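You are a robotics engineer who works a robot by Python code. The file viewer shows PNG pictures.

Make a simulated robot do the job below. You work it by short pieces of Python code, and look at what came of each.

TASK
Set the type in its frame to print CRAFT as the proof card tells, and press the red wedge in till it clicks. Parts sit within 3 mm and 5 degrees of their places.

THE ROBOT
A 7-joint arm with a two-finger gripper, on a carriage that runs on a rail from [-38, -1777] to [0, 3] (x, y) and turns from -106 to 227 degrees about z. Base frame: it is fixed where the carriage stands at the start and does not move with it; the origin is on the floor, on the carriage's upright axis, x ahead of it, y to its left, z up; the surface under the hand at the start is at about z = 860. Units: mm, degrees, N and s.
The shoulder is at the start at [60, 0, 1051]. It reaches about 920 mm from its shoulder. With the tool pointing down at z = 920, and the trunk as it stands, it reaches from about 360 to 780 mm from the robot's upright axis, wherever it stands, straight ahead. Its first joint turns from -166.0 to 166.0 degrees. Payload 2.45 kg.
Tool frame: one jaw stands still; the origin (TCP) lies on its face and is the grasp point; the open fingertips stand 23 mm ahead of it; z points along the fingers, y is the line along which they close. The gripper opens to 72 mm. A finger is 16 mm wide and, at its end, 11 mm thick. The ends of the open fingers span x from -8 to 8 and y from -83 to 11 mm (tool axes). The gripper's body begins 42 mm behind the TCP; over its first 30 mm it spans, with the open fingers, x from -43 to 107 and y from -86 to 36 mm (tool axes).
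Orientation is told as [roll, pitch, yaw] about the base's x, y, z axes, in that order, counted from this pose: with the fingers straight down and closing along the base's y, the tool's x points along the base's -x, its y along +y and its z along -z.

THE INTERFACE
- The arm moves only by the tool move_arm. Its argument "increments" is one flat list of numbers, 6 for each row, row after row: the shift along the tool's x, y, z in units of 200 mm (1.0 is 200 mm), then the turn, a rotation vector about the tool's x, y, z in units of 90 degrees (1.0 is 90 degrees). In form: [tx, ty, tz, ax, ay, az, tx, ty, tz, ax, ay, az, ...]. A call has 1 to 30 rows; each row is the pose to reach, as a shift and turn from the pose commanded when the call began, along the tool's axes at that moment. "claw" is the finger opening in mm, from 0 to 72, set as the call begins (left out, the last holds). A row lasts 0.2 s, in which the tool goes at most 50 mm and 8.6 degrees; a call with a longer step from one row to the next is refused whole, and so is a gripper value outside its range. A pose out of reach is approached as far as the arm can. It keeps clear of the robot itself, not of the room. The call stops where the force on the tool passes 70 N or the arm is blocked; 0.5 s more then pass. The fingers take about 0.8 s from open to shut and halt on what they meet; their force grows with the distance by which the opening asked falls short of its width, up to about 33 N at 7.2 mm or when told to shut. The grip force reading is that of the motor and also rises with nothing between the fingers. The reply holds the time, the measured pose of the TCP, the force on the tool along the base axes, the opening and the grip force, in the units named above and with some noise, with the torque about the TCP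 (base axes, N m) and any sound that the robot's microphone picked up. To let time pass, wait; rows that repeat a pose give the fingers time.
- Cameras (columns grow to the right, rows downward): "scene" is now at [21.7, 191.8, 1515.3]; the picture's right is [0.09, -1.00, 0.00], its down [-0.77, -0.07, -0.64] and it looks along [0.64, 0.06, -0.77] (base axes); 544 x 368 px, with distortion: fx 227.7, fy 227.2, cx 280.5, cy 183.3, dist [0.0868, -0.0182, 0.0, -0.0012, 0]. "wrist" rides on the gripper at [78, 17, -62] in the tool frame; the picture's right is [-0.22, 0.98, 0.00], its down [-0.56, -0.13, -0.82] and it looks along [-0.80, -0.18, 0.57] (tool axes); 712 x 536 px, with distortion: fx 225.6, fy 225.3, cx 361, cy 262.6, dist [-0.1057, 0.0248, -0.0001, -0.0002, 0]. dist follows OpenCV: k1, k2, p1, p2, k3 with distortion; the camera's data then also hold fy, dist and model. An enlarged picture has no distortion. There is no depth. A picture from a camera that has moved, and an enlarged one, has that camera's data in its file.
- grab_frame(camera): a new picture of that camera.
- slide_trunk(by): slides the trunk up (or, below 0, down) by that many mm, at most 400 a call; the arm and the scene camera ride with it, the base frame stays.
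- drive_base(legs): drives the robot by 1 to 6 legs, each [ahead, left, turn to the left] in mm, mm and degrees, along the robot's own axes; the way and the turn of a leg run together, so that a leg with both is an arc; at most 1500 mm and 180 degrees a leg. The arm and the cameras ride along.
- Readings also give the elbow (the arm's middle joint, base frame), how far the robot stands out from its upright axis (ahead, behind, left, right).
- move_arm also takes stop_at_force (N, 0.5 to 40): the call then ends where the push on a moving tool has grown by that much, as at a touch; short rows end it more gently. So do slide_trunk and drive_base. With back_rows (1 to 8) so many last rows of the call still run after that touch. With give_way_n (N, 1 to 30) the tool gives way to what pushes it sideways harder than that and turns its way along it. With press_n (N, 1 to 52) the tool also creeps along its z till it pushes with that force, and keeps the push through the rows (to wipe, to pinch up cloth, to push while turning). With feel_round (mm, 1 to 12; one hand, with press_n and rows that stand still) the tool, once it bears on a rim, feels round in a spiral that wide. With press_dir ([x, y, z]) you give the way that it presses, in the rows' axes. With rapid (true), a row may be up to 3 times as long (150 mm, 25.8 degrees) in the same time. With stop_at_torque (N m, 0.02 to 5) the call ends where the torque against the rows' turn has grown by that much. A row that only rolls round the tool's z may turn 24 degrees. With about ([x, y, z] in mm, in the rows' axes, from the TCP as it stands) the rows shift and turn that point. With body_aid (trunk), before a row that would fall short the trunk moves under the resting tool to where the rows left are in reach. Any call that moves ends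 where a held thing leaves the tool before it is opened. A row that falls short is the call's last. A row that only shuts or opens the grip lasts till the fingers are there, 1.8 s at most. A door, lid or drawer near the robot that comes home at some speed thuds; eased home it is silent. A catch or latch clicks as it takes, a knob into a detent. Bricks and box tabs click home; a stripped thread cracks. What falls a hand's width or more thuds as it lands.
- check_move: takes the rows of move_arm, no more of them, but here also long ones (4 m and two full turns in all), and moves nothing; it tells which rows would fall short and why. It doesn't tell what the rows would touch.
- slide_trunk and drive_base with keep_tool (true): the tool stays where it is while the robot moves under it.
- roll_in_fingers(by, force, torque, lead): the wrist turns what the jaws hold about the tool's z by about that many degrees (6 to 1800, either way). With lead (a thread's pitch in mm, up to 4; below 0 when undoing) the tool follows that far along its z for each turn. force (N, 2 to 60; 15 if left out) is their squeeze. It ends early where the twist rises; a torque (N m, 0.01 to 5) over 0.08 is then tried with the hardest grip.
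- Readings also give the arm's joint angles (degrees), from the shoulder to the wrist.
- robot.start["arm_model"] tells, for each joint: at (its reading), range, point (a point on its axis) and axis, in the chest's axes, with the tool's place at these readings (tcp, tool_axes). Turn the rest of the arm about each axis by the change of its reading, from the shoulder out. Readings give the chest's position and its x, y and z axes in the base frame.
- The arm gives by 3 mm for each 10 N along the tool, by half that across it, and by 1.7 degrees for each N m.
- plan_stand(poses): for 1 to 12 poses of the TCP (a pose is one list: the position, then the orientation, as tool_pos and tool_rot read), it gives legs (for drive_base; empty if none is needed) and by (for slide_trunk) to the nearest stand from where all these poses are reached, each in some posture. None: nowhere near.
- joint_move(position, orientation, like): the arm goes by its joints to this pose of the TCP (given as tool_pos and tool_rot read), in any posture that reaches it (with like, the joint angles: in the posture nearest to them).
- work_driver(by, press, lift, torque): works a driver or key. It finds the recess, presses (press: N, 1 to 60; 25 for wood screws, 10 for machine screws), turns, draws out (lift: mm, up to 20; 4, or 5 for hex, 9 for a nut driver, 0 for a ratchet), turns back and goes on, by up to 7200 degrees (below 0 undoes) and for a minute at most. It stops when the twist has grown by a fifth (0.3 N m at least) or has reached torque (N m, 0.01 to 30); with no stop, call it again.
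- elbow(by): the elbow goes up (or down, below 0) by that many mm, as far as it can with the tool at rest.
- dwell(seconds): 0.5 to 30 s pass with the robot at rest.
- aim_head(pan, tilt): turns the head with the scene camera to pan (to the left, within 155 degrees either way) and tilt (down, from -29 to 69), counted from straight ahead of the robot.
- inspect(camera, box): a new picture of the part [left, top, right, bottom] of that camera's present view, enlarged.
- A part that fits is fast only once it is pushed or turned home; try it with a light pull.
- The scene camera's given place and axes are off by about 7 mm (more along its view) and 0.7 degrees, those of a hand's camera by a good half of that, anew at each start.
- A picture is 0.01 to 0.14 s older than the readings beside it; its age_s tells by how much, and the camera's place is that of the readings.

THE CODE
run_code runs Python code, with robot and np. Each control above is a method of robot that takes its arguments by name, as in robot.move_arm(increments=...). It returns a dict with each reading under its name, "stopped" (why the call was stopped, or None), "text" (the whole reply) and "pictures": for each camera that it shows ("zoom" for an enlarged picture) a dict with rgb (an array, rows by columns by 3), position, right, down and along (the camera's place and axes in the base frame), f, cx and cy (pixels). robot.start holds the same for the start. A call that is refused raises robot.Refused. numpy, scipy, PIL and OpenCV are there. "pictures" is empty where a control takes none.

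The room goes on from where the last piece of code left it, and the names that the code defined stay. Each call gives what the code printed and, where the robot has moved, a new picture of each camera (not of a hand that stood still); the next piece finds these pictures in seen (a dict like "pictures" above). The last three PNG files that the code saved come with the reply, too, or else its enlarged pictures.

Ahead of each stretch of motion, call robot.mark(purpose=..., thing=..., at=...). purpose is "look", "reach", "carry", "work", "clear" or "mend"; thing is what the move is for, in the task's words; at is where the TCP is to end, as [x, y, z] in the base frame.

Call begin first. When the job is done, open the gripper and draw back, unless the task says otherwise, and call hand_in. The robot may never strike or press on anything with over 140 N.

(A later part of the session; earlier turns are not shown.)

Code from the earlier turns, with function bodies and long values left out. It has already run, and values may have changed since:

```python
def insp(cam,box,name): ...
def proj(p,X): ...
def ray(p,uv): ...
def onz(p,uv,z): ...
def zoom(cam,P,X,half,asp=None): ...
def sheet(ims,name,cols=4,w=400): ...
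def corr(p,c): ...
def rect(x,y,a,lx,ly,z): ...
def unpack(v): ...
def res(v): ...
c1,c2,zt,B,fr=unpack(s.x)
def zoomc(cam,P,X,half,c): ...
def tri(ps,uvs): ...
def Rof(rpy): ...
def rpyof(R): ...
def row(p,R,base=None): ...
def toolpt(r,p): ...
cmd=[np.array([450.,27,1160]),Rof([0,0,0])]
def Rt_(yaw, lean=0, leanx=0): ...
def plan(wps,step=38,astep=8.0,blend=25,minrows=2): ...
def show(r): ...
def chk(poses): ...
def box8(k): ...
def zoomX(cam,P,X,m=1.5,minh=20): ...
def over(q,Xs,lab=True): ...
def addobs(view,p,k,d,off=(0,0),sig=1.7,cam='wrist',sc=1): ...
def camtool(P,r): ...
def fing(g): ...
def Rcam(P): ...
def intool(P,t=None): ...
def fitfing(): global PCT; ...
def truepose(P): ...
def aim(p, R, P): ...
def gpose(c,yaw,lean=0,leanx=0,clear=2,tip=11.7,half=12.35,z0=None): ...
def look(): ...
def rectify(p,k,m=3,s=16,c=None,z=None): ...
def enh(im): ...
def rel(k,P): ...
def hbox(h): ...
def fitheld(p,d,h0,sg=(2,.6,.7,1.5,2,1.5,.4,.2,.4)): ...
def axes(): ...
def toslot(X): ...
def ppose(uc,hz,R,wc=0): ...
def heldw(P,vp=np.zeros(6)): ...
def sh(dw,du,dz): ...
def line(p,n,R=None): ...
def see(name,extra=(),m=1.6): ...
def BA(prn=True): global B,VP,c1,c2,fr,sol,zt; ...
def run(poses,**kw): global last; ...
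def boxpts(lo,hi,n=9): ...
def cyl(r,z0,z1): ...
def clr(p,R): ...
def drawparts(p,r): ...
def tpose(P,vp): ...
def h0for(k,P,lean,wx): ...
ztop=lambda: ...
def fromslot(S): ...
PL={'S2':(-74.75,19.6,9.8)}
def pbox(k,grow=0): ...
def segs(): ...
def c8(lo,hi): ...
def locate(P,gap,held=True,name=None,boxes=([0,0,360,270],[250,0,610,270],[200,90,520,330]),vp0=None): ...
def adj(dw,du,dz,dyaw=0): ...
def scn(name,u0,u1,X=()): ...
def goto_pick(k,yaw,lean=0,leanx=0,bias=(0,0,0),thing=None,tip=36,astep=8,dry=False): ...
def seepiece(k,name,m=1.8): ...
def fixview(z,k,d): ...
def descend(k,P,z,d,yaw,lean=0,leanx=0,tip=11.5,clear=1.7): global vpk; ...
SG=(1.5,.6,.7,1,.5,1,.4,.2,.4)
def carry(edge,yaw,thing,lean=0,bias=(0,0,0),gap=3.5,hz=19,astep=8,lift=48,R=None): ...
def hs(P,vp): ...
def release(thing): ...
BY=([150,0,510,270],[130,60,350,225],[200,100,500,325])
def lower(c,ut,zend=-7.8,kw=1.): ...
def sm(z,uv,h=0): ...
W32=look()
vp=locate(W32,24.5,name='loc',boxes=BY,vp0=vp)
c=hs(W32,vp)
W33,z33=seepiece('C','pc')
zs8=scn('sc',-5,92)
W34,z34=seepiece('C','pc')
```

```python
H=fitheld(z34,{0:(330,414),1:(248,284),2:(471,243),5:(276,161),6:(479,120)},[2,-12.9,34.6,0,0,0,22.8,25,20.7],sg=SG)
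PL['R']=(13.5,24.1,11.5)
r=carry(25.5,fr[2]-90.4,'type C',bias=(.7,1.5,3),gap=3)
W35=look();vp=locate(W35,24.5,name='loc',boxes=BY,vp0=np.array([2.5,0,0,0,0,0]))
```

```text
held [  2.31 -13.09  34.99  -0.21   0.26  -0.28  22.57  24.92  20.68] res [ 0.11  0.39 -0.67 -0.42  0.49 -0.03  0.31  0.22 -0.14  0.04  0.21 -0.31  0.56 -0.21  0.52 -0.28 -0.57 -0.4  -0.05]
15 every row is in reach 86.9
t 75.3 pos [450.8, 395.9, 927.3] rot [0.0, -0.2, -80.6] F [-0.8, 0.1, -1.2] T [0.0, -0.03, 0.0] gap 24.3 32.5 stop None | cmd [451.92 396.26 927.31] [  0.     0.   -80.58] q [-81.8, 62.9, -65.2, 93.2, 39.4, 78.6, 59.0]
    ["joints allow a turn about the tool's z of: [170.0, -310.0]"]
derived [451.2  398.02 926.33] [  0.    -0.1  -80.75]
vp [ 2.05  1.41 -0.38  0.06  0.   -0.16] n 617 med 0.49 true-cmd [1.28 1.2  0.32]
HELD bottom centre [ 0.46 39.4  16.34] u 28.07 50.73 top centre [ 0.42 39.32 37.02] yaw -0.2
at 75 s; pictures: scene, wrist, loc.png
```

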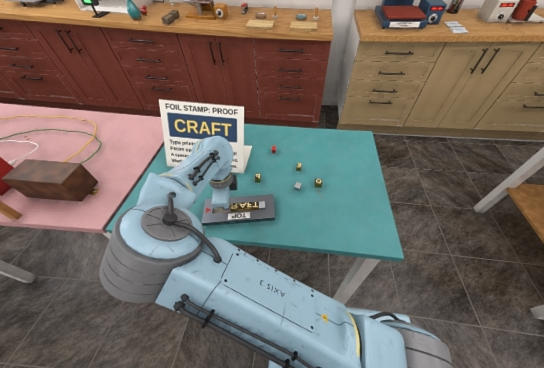

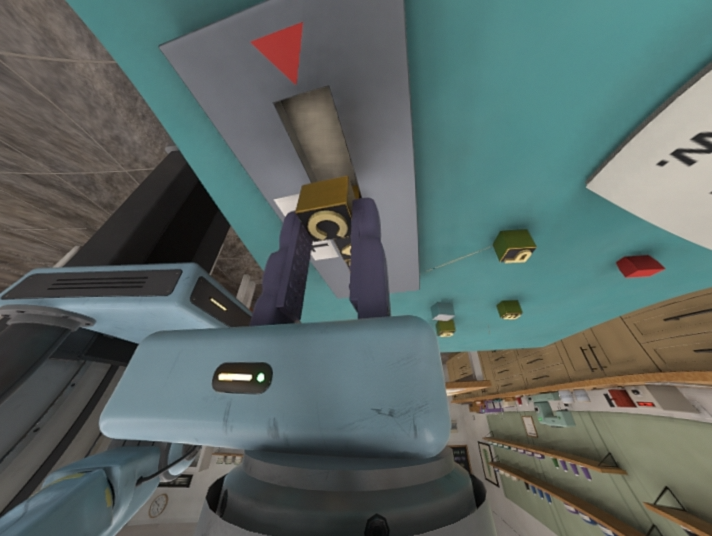

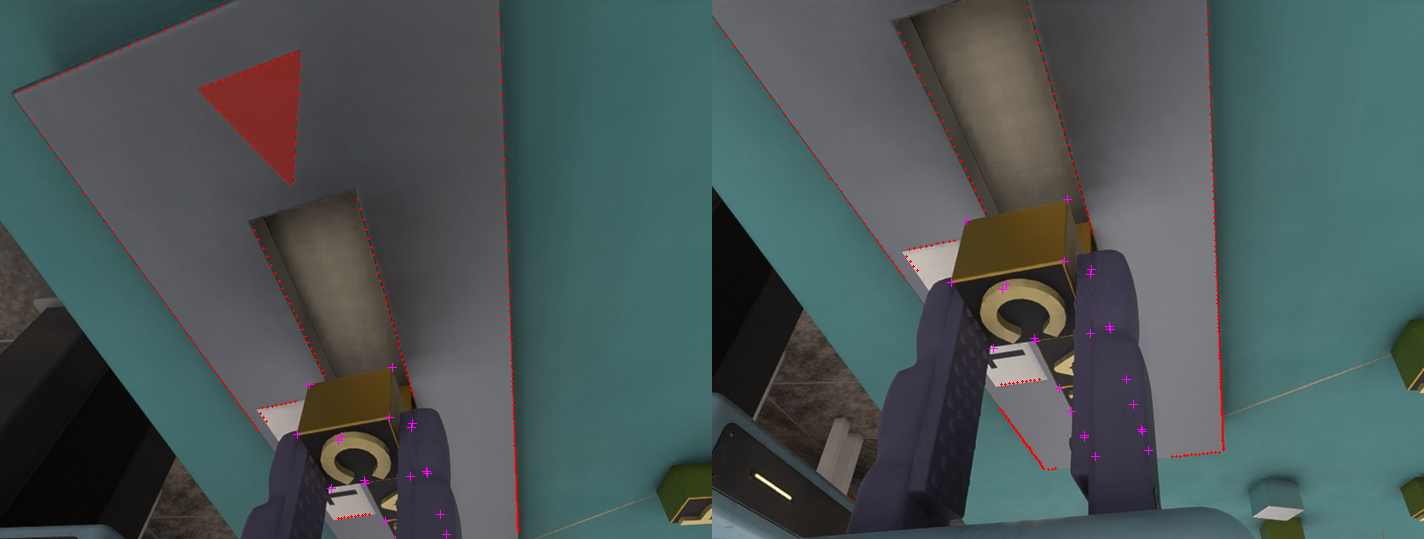

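```python
r=run([adj(-.2,0,-4),adj(-.4,0,-9,.1),adj(-.4,0,-12.5,.1)])
W36=look();vp=locate(W36,24.5,name='loc',boxes=BY,vp0=vp);c=hs(W36,vp)
if abs(c[0]-.2)<.75:
    r=lower(c-[.2,0,0],25.0+11.35,kw=.8,zend=-7.2)
    W37=look();vp=locate(W37,24.5,name='loc',boxes=BY,vp0=vp);c=hs(W37,vp);zs=scn('sc',-15,60,[heldw(W37,vp)])
```

```text
t 76.3 pos [452.8, 396.1, 915.0] rot [0.0, -0.1, -80.6] F [-0.2, -0.4, -1.4] T [0.03, 0.01, -0.04] gap 24.3 33.2 stop None | cmd [451.53 396.22 914.81] [  0.     0.   -80.48] q [-81.3, 63.8, -64.4, 93.3, 40.8, 77.5, 58.8]
    ["joints allow a turn about the tool's z of: [170.0, -310.0]"]
derived [452.14 397.08 915.55] [ -0.11  -0.01 -80.62]
vp [ 2.71  0.16 -0.23  0.02 -0.03 -0.07] n 536 med 0.36 true-cmd [3.26 0.84 0.97]
HELD bottom centre [ 1.91 38.74  4.52] u 27.43 50.06 top centre [ 1.9  38.64 25.2 ] yaw -0.15
at 76 s; pictures: scene, wrist, loc.png
```

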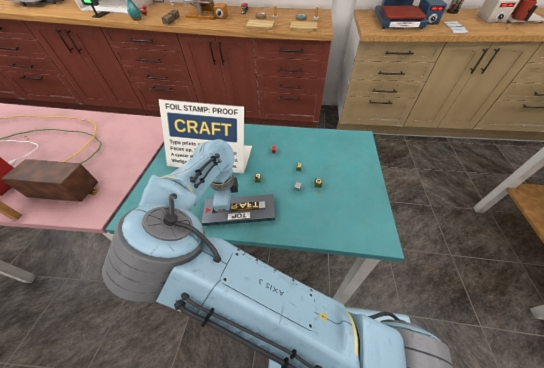

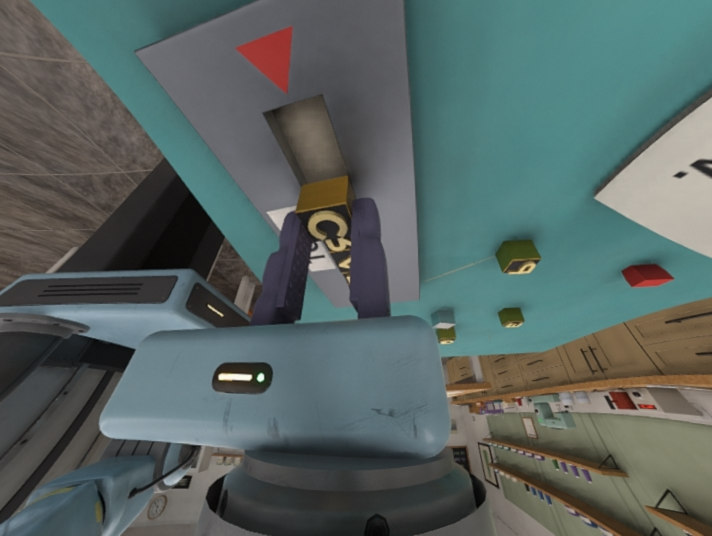

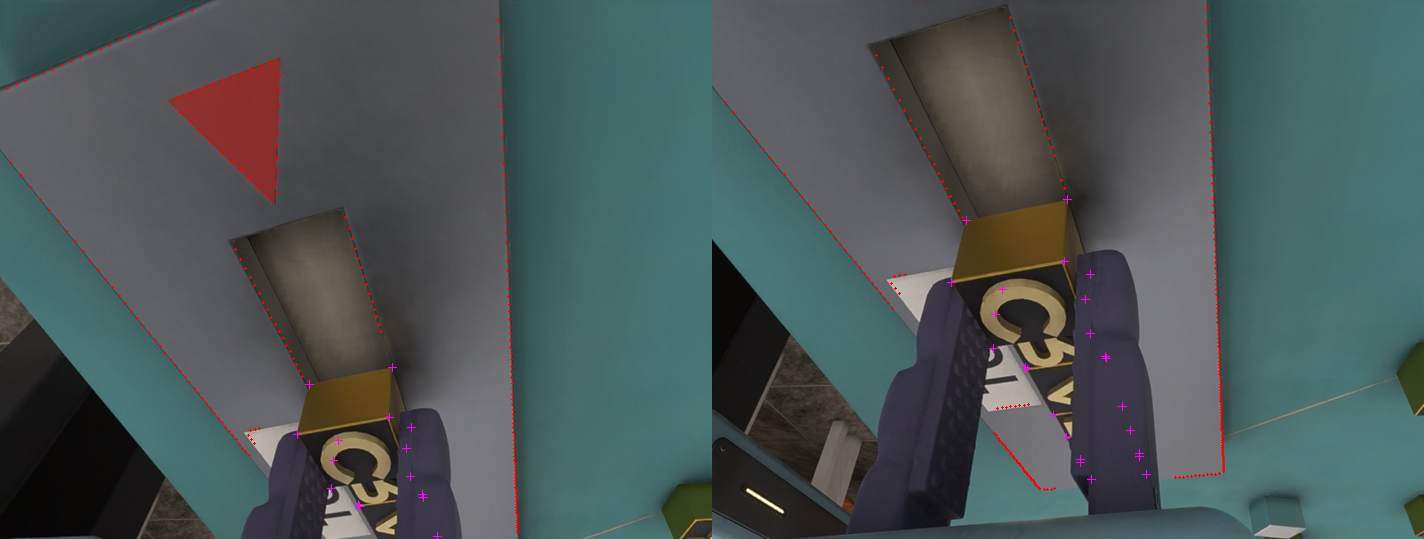

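```python
r=lower(c-[.2,0,0],25.0+11.35,kw=.85,zend=-7.0)
W37=look();vp=locate(W37,24.5,name='loc',boxes=BY,vp0=vp);c=hs(W37,vp);zs=scn('sc',-15,60,[heldw(W37,vp)])
```

```text
t 77.9 pos [451.2, 394.0, 904.1] rot [-0.1, -0.1, -80.6] F [0.0, 0.5, -2.3] T [0.01, 0.0, 0.01] gap 24.3 33.6 stop stopped in row 4: the force on the tool changed by as much as was asked; the commanded pose now lies on the row's line, as far along as the tool got | cmd [450.46 393.87 904.1 ] [  0.     0.   -80.48] q [-81.2, 64.5, -63.8, 94.1, 42.2, 76.3, 58.4]
    ["joints allow a turn about the tool's z of: [170.0, -310.0]", "stopped in row 4: the force on the tool changed by as much as was asked; the commanded pose now lies on the row's line, as far along as the tool got"]
derived [450.97 396.1  904.45] [ -0.09  -0.09 -80.63]
vp [ 2.51  0.8   0.28  0.01 -0.01 -0.08] n 490 med 0.39 true-cmd [2.95 1.41 0.83]
HELD bottom centre [ 0.26 37.17 -6.35] u 25.86 48.48 top centre [ 0.24 37.1  14.33] yaw -0.13
at 78 s; pictures: scene, wrist, loc.png, sc.png
```

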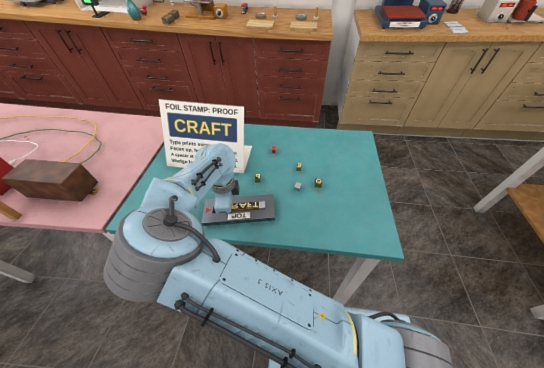

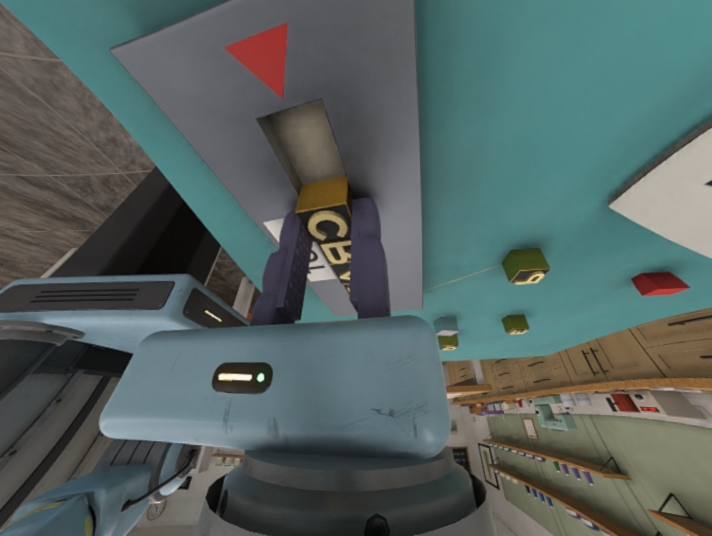

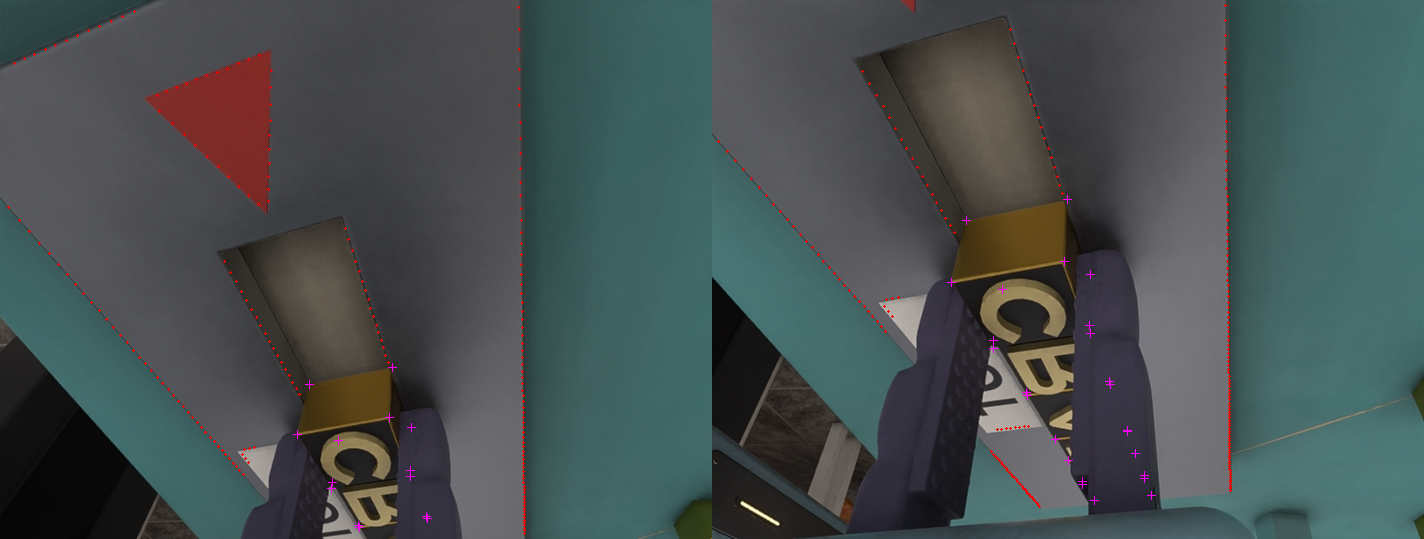

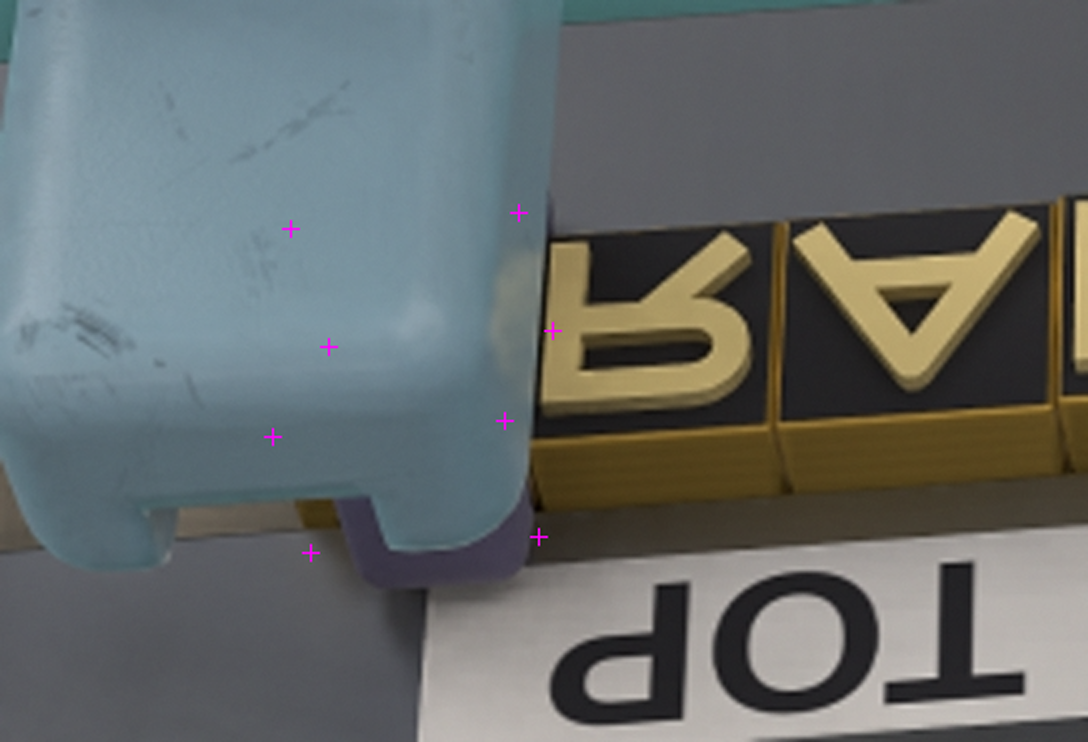

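```python
r=run([adj(0,0,-1.4)])
PL['C']=(36.7,22.7,11.5)
release('type C')
goto_pick('S1',B['S1'][2]-90,bias=(2.3,0,1),thing='spacer')
W38,z38=seepiece('S1','pc')
zs9=scn('sc',15,92)
```

```text
t 78.2 pos [451.2, 394.0, 904.1] rot [0.0, -0.1, -80.5] F [-0.1, 2.6, -0.6] T [0.03, -0.01, 0.02] gap 24.3 32.0 stop None | cmd [450.46 393.87 902.7 ] [  0.     0.   -80.48] q [-81.2, 64.5, -63.8, 94.1, 42.3, 76.2, 58.3]
    ["joints allow a turn about the tool's z of: [170.0, -320.0]"]
t 79.0 pos [452.8, 393.6, 902.9] rot [0.0, 0.2, -80.4] F [0.2, 3.2, 1.1] T [0.06, 0.02, 0.02] gap 38.4 0.1 stop None | cmd [450.46 393.87 902.7 ] [  0.     0.   -80.48] q [-81.2, 64.5, -63.7, 94.2, 42.5, 76.0, 58.2]
    ['mean force: [0.29, 2.82, 0.5]', "joints allow a turn about the tool's z of: [170.0, -320.0]"]
12 every row is in reach 89.7
t 81.8 pos [573.1, 161.0, 918.1] rot [-0.3, 0.0, -107.4] F [0.4, 0.3, -0.3] T [0.01, -0.01, 0.02] gap 38.4 0.1 stop None | cmd [574.12 162.02 916.66] [   0.      0.   -107.61] q [-55.9, 63.7, -67.0, 97.8, 42.5, 78.1, 54.5]
    ["joints allow a turn about the tool's z of: [170.0, -320.0]"]
elbow [297.1, 288.8, 1218.4]
derived [574.32 161.56 917.41] [  -0.15    0.1  -107.59]
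S1 in tool: x -8.8 10.8 y -27.8 -2.9 top z 39.5
at 82 s; pictures: scene, wrist, pc.png, sc.png
```

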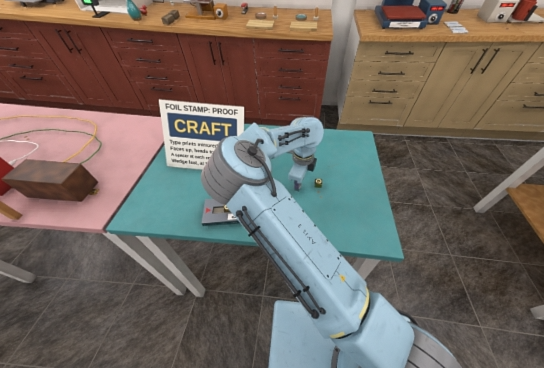

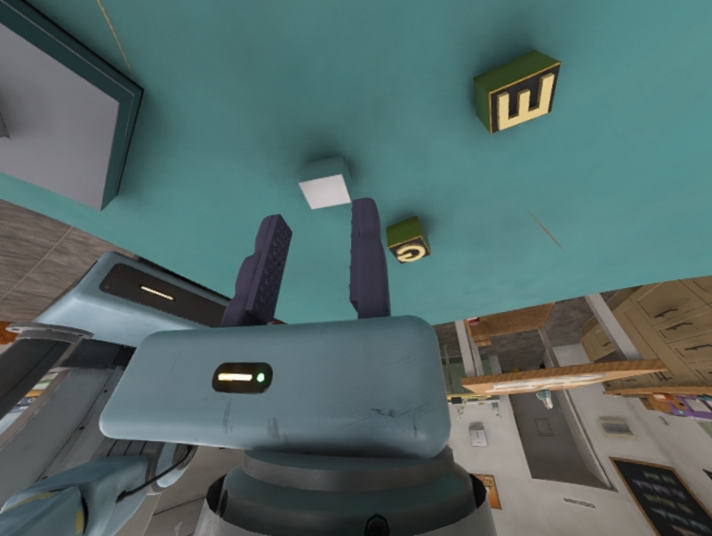

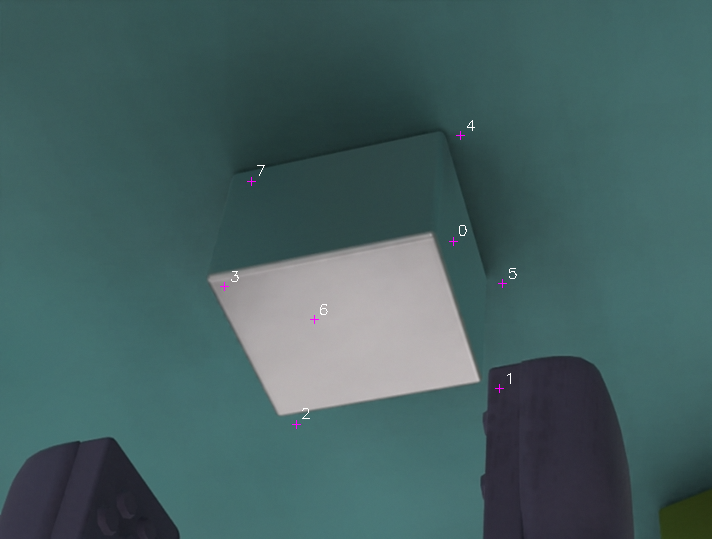

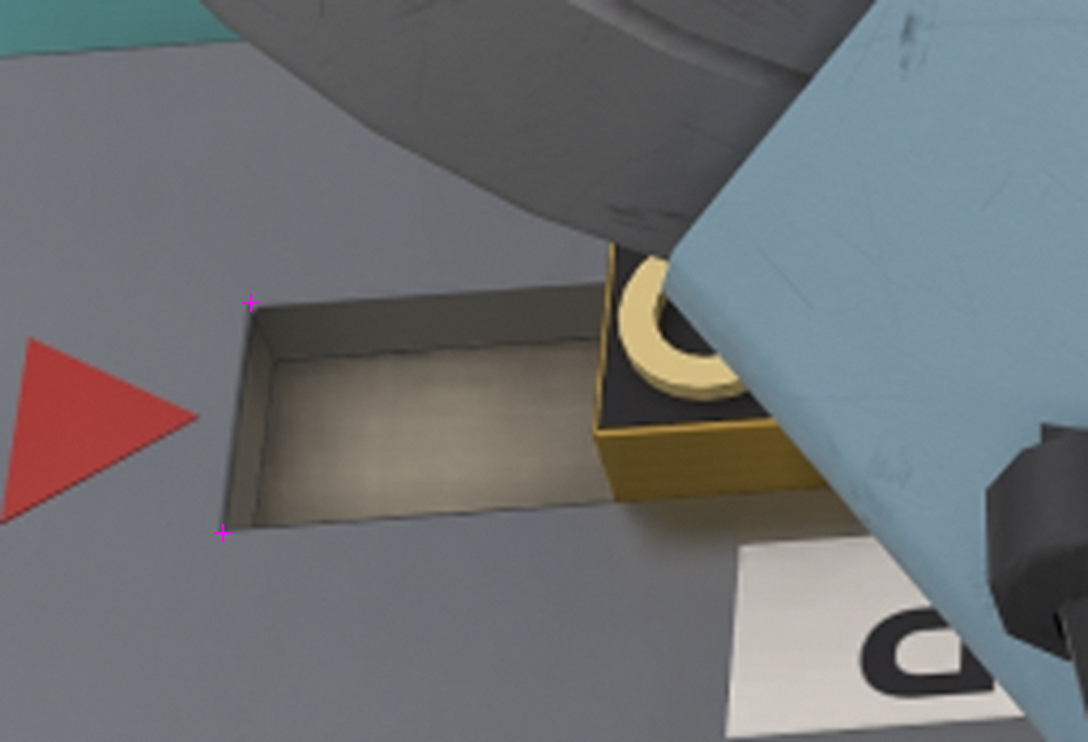

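```python
sm(zs9,[(614,503),(230,529),(739,546)]);sm(zs9,[(593,433)],11.5)
r=descend('S1',W38,z38,{0:(433,232),1:(481,382),2:(278,416),3:(207,277),4:(444,129),7:(234,174),5:(486,276)},B['S1'][2]-90,clear=1.5,tip=11.3)
r=run([(cmd[0],cmd[1])],claw=14)
W39,z39=seepiece('S1','pc')
```

```text
[[-13.66  47.96   0.  ]
 [-13.44  85.49   0.  ]
 [-19.78  35.33   0.  ]]
[[-13.03  47.9   11.5 ]]
vp [ 1.96  0.89 -0.21 -0.01  0.02 -0.03] res [ 0.23  0.19  0.52 -0.57  0.64  0.19 -0.44  0.53 -0.78 -0.41 -0.13 -0.18  0.15  0.36]
true-cmd [ 1.75 -1.75  1.61]
t 83.1 pos [571.7, 166.4, 893.5] rot [-0.2, 0.0, -107.4] F [0.2, 0.4, -0.3] T [-0.04, -0.01, -0.01] gap 38.4 0.0 stop None | cmd [571.47 164.78 891.35] [   0.      0.   -107.61] q [-55.9, 65.9, -65.4, 98.3, 45.8, 75.9, 54.4]
    ["joints allow a turn about the tool's z of: [170.0, -320.0]"]
t 84.2 pos [571.8, 166.5, 893.4] rot [-0.2, 0.0, -107.4] F [0.0, 0.0, 0.4] T [0.03, -0.02, 0.01] gap 23.9 33.1 stop None | cmd [571.47 164.78 891.35] [   0.      0.   -107.61] q [-55.9, 65.9, -65.4, 98.3, 45.8, 75.9, 54.4]
    ['mean force: [-0.03, 0.19, -0.16]', "joints allow a turn about the tool's z of: [170.0, -320.0]"]
derived [573.2  167.43 893.27] [  -0.06   -0.04 -107.64]
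S1 in tool: x -13.9 5.6 y -25.1 -0.2 top z 15.3
at 84 s; pictures: scene, wrist, pc.png
```

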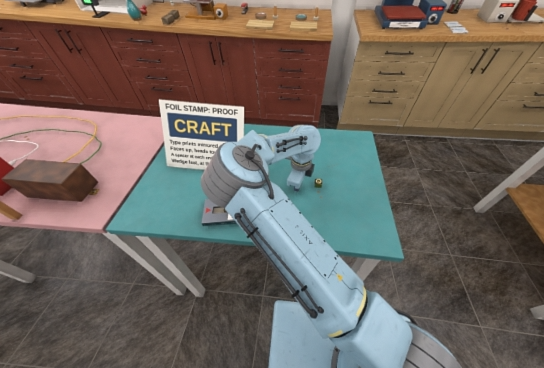

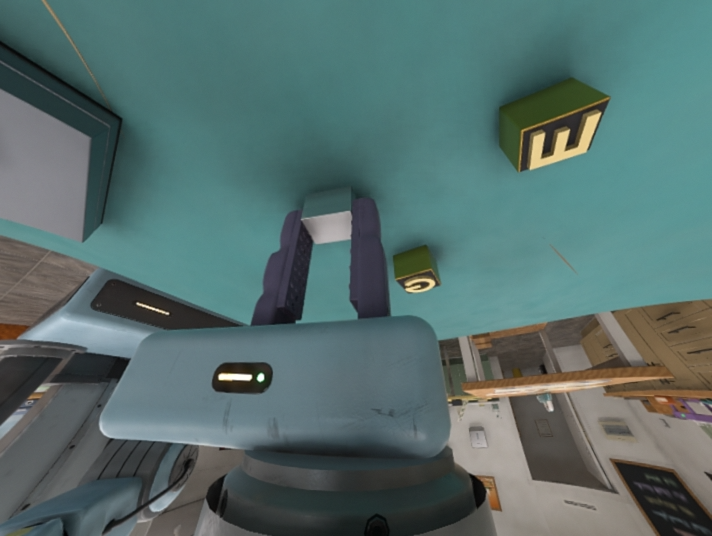

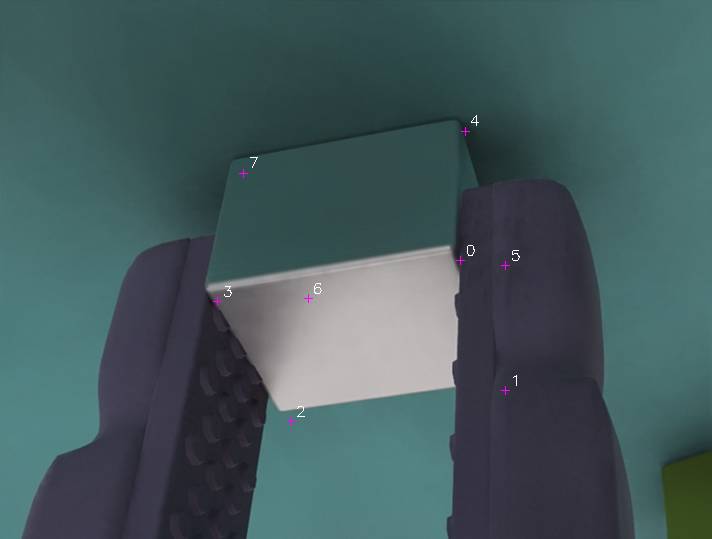

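```python
H=fitheld(z39,{0:(279,412),1:(205,288),2:(451,246),5:(232,159),6:(460,118)},[-2,-12.8,34.6,0,0,0,19.6,24.9,19.4],sg=SG)
r=carry(47.95,fr[2]-90.3,'spacer',bias=(2.6,1.3,1.5),gap=2.8)
BY2=([150,0,510,270],[220,70,420,220],[200,100,500,325])
W40=look();vp=locate(W40,24.,name='loc',boxes=BY2,vp0=np.array([2.5,0,0,0,0,0]))
```

```text
held [ -2.2  -12.86  34.38  -0.36  -0.2    0.21  19.54  24.98  19.29] res [ 0.4  -0.16 -0.57 -0.39  0.78  0.64  0.53  0.11 -1.11 -0.32 -0.13 -0.11 -0.31 -0.36 -0.39  0.21 -0.15  0.41 -0.28]
11 every row is in reach 89.1
t 86.9 pos [446.2, 423.8, 927.5] rot [0.2, 0.1, -80.4] F [-0.8, 0.2, -1.0] T [0.01, 0.03, -0.01] gap 23.9 32.7 stop None | cmd [445.52 421.33 928.21] [  0.     0.   -80.48] q [-82.7, 63.6, -64.9, 89.5, 38.4, 80.1, 62.6]
    ["joints allow a turn about the tool's z of: [160.0, -310.0]"]
derived [445.01 423.89 929.98] [  0.18   0.05 -80.57]
vp [ 2.48 -0.31  0.22  0.06  0.02 -0.05] n 686 med 0.19 true-cmd [2.   2.5  1.32]
HELD bottom centre [-0.28 61.88 18.77] u 51.99 71.77 top centre [-0.46 61.91 38.06] yaw -0.55
at 87 s; pictures: scene, wrist, loc.png
```

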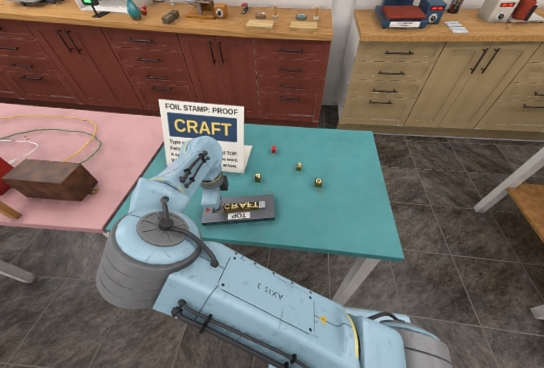

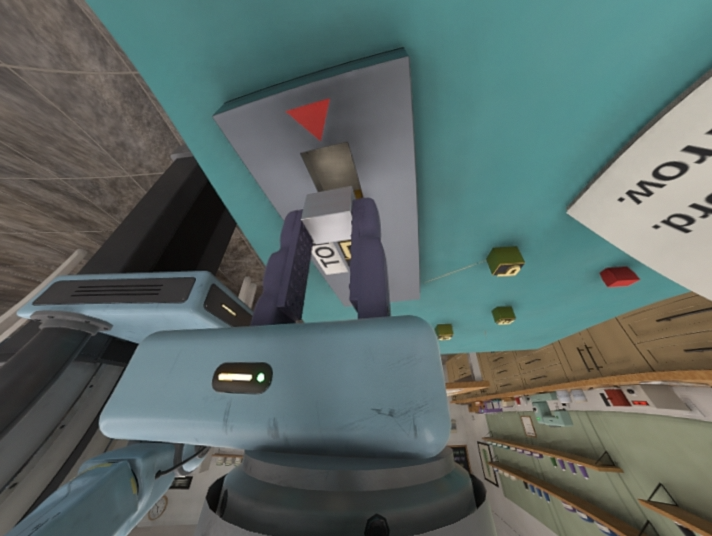

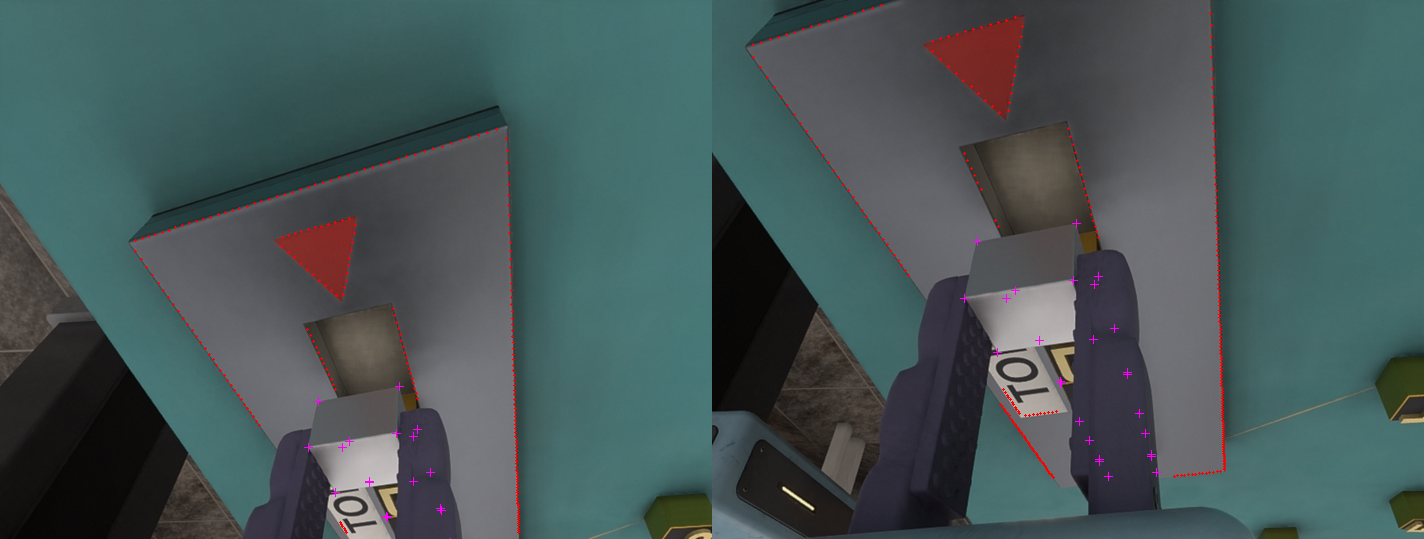

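```python
r=run([adj(0,-.3,-4,.1),adj(0,-.7,-10,.3),adj(0,-1,-14.5,.3)])
W41=look();vp=locate(W41,24,name='loc',boxes=BY2,vp0=vp);c=hs(W41,vp)
if abs(c[0]-.2)<.9:
    r=lower(c-[.2,0,0],48.4+9.8,kw=.85,zend=-7.6)
    W42=look();vp=locate(W42,24,name='loc',boxes=BY2,vp0=vp);c=hs(W42,vp);zs=scn('sc',20,95,[heldw(W42,vp)])
```

```text
t 87.7 pos [447.6, 422.7, 913.8] rot [0.2, 0.1, -80.4] F [0.5, 1.2, 0.3] T [0.0, 0.02, -0.02] gap 23.9 32.6 stop None | cmd [445.67 420.41 913.71] [  0.     0.   -80.18] q [-82.3, 64.8, -64.1, 89.9, 40.0, 78.7, 62.3]
    ["joints allow a turn about the tool's z of: [160.0, -310.0]"]
derived [445.64 421.96 915.08] [  0.15  -0.17 -80.62]
vp [ 2.98 -0.24 -0.72  0.06  0.07 -0.07] n 613 med 0.15 true-cmd [3.11 2.18 1.51]
HELD bottom centre [ 0.73 60.31  4.49] u 50.42 70.2 top centre [ 0.56 60.41 23.77] yaw -0.55
t 88.9 pos [446.0, 419.2, 901.3] rot [0.1, 0.1, -80.0] F [1.1, 2.3, 0.0] T [0.03, 0.0, -0.01] gap 23.9 33.0 stop None | cmd [445.59 418.25 901.62] [  0.     0.   -80.18] q [-82.1, 65.4, -63.3, 90.7, 41.6, 77.1, 61.4]
    ["joints allow a turn about the tool's z of: [160.0, -310.0]"]
derived [447.01 419.54 902.73] [  0.37   0.2  -79.95]
vp [ 1.28  0.25 -1.14 -0.01 -0.05  0.01] n 547 med 0.19 true-cmd [2.64 2.01 1.99]
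HELD bottom centre [-0.08 58.18 -7.17] u 48.41 67.96 top centre [-0.31 58.18 12.11] yaw -0.03
at 89 s; pictures: scene, wrist, loc.png, sc.png
```

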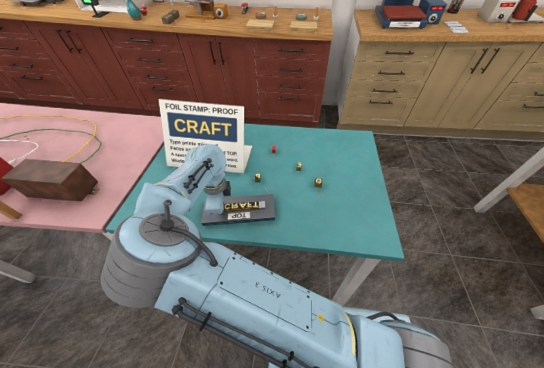

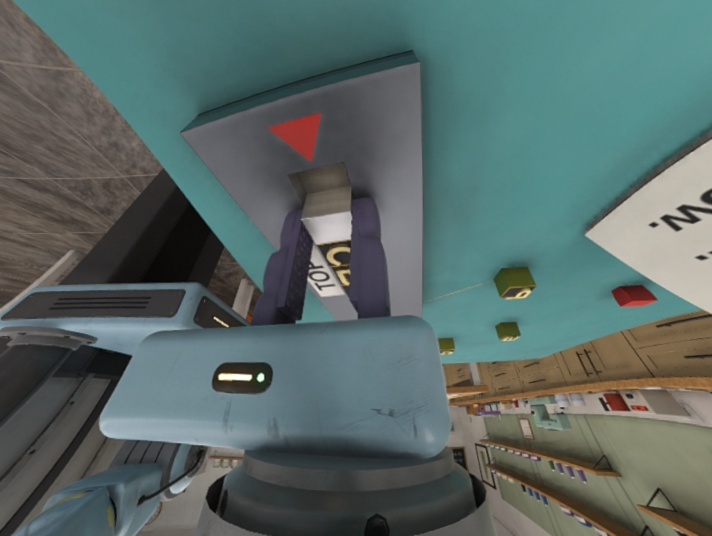

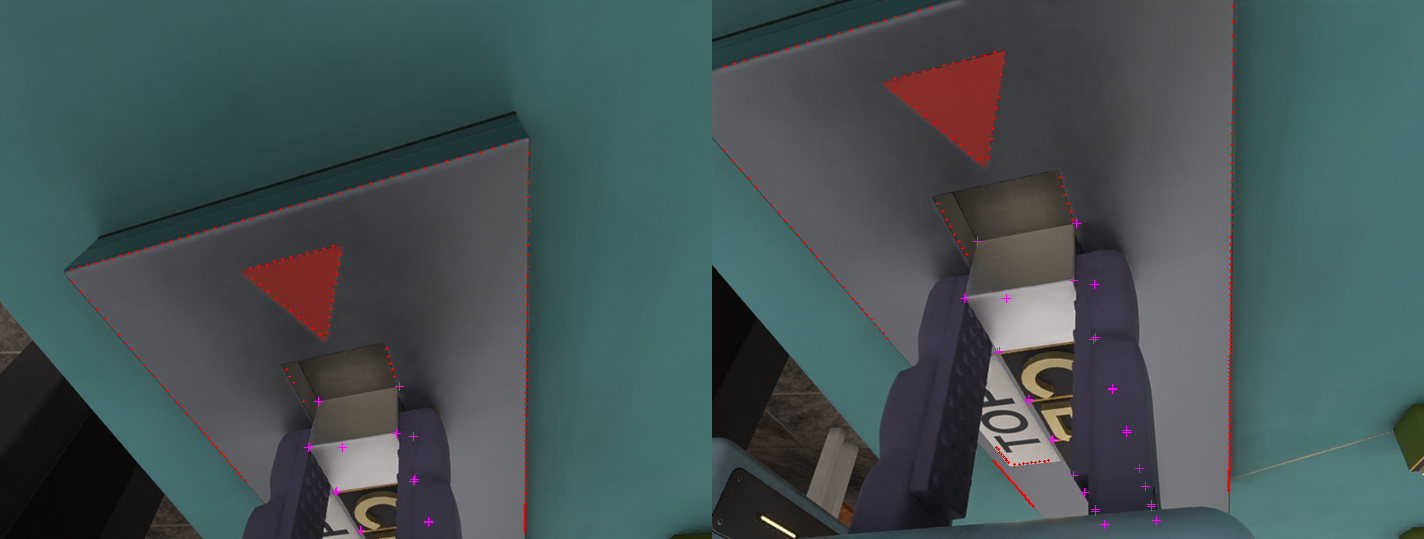

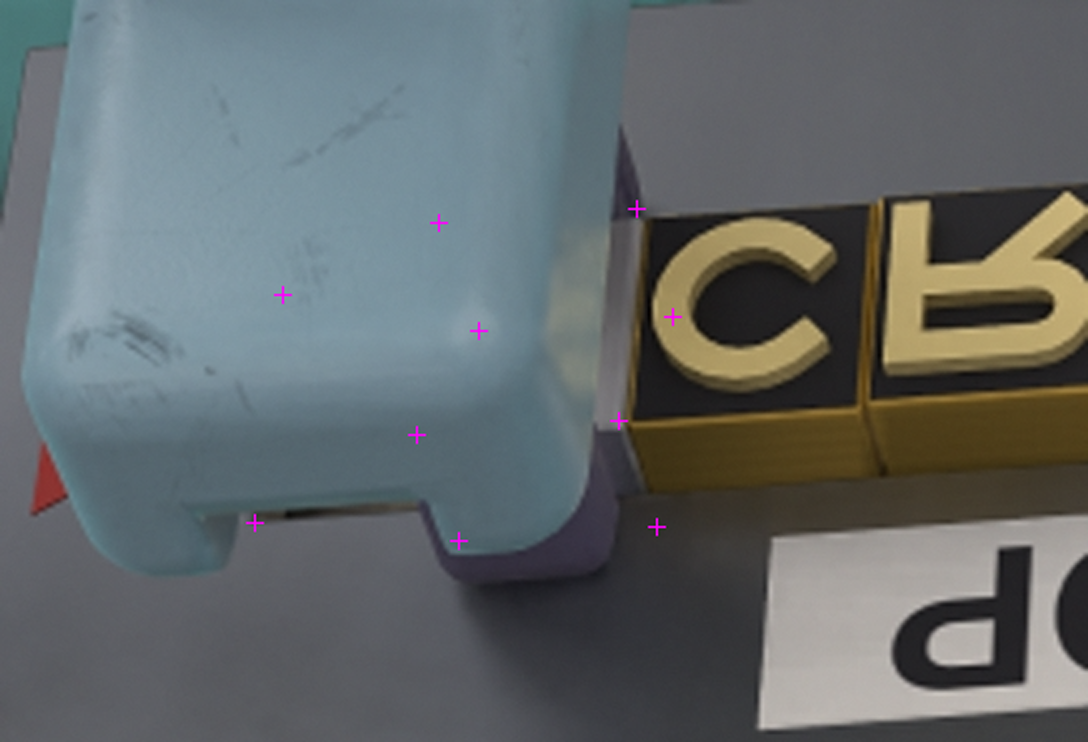

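```python
PL['S1']=(58,19.7,10.5)
def wplan(lean):
    pg,R=gpose(B['W'],B['W'][2]+90,lean,clear=4.5,tip=36);p=pg-[-1,-3,0]
    y=cmd[1][:,1]
    return [(cmd[0]+y*1.5+[0,0,1.5],cmd[1])]+plan([(cmd[0]+y*3+[0,0,38],cmd[1]),([560,255,952],Rt_(12,lean/2)),(p+[0,-8,20],R),(p,R)],blend=22,astep=8.2),p,R
for lean in (8,12,16,20):
    ps,p,R=wplan(lean)
    pg,_=gpose(B['W'],B['W'][2]+90,lean,clear=1.5,tip=13)
    wr=pg+[1,3,0]-R[:,2]*182
    print(lean,len(ps),chk(ps+[(pg+[1,3,0],R)]),min(min(clr(*x)[0].values()) for x in ps),np.linalg.norm(wr-[60,0,1051]))
```

```text
8 26 every row is in reach 43.8 727.0670087338428
12 26 every row is in reach 54.7 723.2826757586621
16 26 every row is in reach 65.8 719.7872207763792
20 26 every row is in reach 77.1 716.6020181221708
at 89 s; pictures: scene, wrist
```

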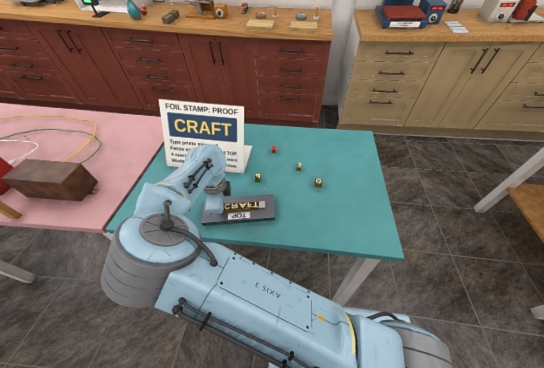

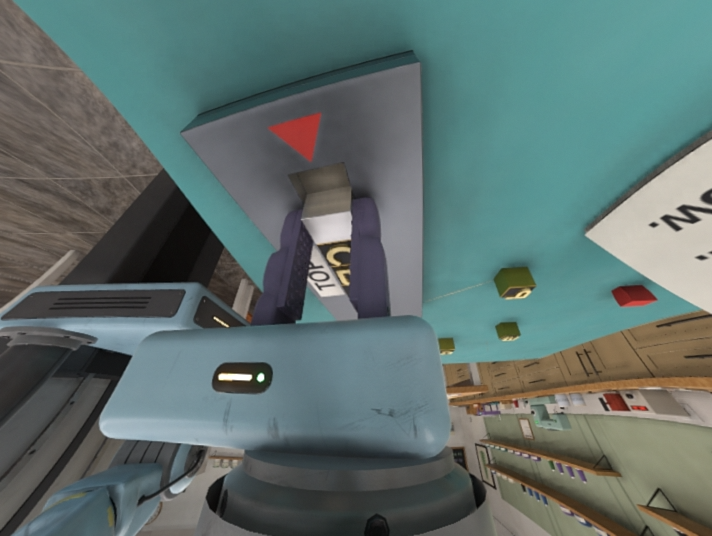

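```python
release('spacer')
ps,p,R=wplan(14);assert 'every row' in chk(ps)
robot.mark(purpose='reach',thing='red wedge',at=[float(p[0]+3),float(p[1]),float(p[2]-23)])
r=run(ps)
W43,z43=seepiece('W','pc')
zs10=scn('sc',20,95)
```

```text
t 89.7 pos [446.4, 419.2, 901.2] rot [0.2, 0.1, -80.0] F [2.6, 0.9, 0.1] T [0.05, -0.02, 0.06] gap 37.8 0.1 stop None | cmd [445.59 418.25 901.62] [  0.     0.   -80.18] q [-82.1, 65.4, -63.3, 90.7, 41.6, 77.1, 61.4]
    ['mean force: [1.09, 1.32, 0.27]', "joints allow a turn about the tool's z of: [160.0, -310.0]"]
t 95.4 pos [737.2, 272.1, 916.5] rot [0.2, -13.9, 94.3] F [-0.3, -0.1, 0.6] T [0.01, 0.0, 0.01] gap 37.8 0.0 stop None | cmd [738.21 271.16 916.97] [  0.  -14.   94.2] q [-21.0, 71.3, -9.3, 34.9, -1.4, 85.8, -107.9]
    ["joints allow a turn about the tool's z of: [300.0, -70.0]"]
derived [738.86 267.73 918.14] [  0.27 -13.95  94.21]
W in tool: x -4.0 11.2 y -27.9 -2.9 top z 39.8
at 95 s; pictures: scene, wrist, pc.png, sc.png
```

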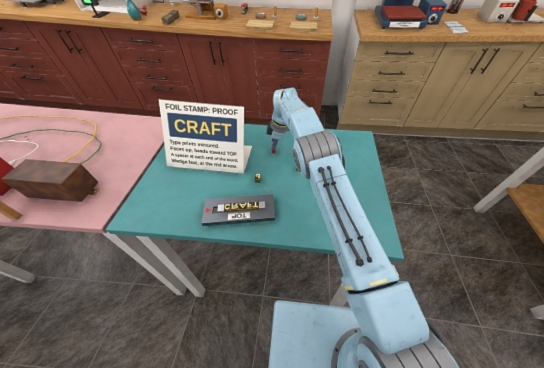

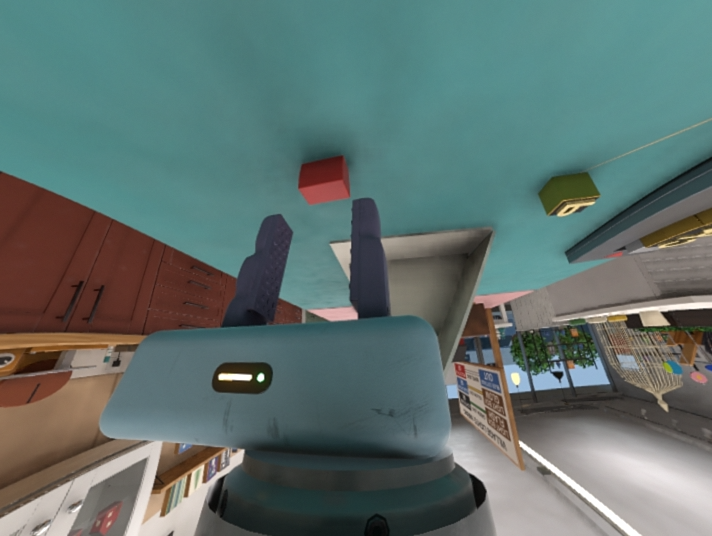

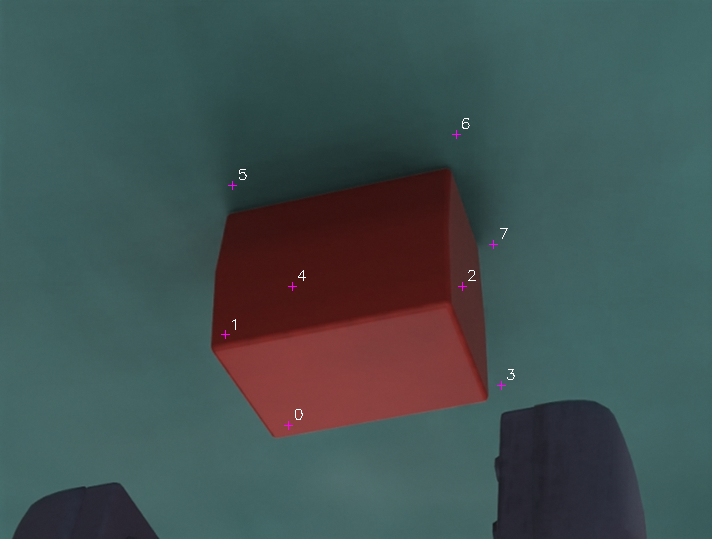

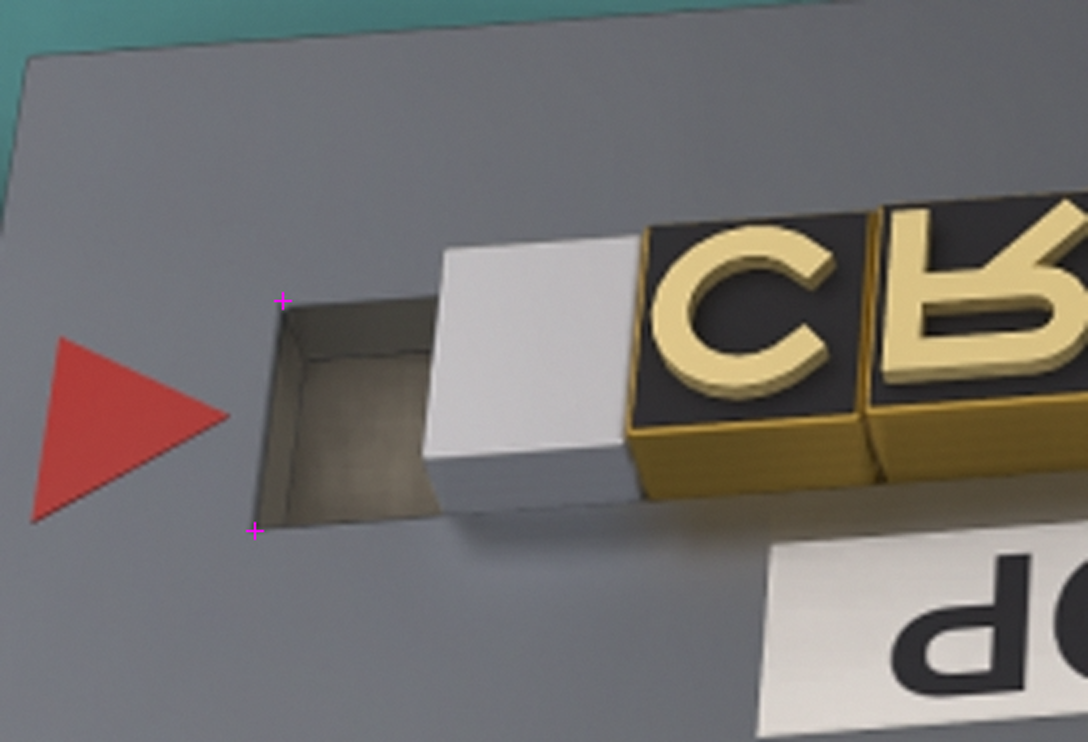

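```python
sm(zs10,[(441,515),(260,528),(644,501)]);sm(zs10,[(443,249),(423,459)],10.3)
_box8=box8
def box8(k):
    if k=='W':
        b=B[k];return np.r_[rect(*b[:5],zt+b[5]),rect(*b[:4],11.8,zt)]
    return _box8(k)
r=descend('W',W43,z43,{0:(274,438),1:(210,349),2:(451,303),3:(490,401),5:(228,213),6:(450,166),7:(476,242)},B['W'][2]+90,lean=14,clear=2,tip=12.6)
W44,z44=seepiece('W','pc')
```

```text
[[-13.5   67.96   0.  ]
 [-13.48  85.62   0.  ]
 [-13.59  48.1    0.  ]]
[[ 11.29  67.82  10.3 ]
 [-13.73  67.56  10.3 ]]
vp [ 1.19 -1.71  0.43  0.02  0.04 -0.02] res [ 1.18  0.48  0.63  0.41 -1.23 -0.44 -0.35 -0.68 -0.14 -0.17 -0.76 -1.26  0.95  1.55]
true-cmd [-0.72 -3.48 -0.54]
t 96.7 pos [741.0, 273.0, 893.5] rot [0.2, -13.9, 94.2] F [0.4, 0.6, 0.4] T [-0.03, 0.0, 0.01] gap 37.8 0.0 stop None | cmd [740.28 271.81 894.11] [  0.  -14.   94.2] q [-20.8, 73.8, -9.0, 33.1, -1.1, 84.7, -107.5]
    ["joints allow a turn about the tool's z of: [300.0, -70.0]"]
derived [740.24 269.75 895.22] [  0.16 -13.99  94.18]
W in tool: x -7.7 7.6 y -26.2 -1.3 top z 17.2
at 97 s; pictures: scene, wrist, pc.png
```

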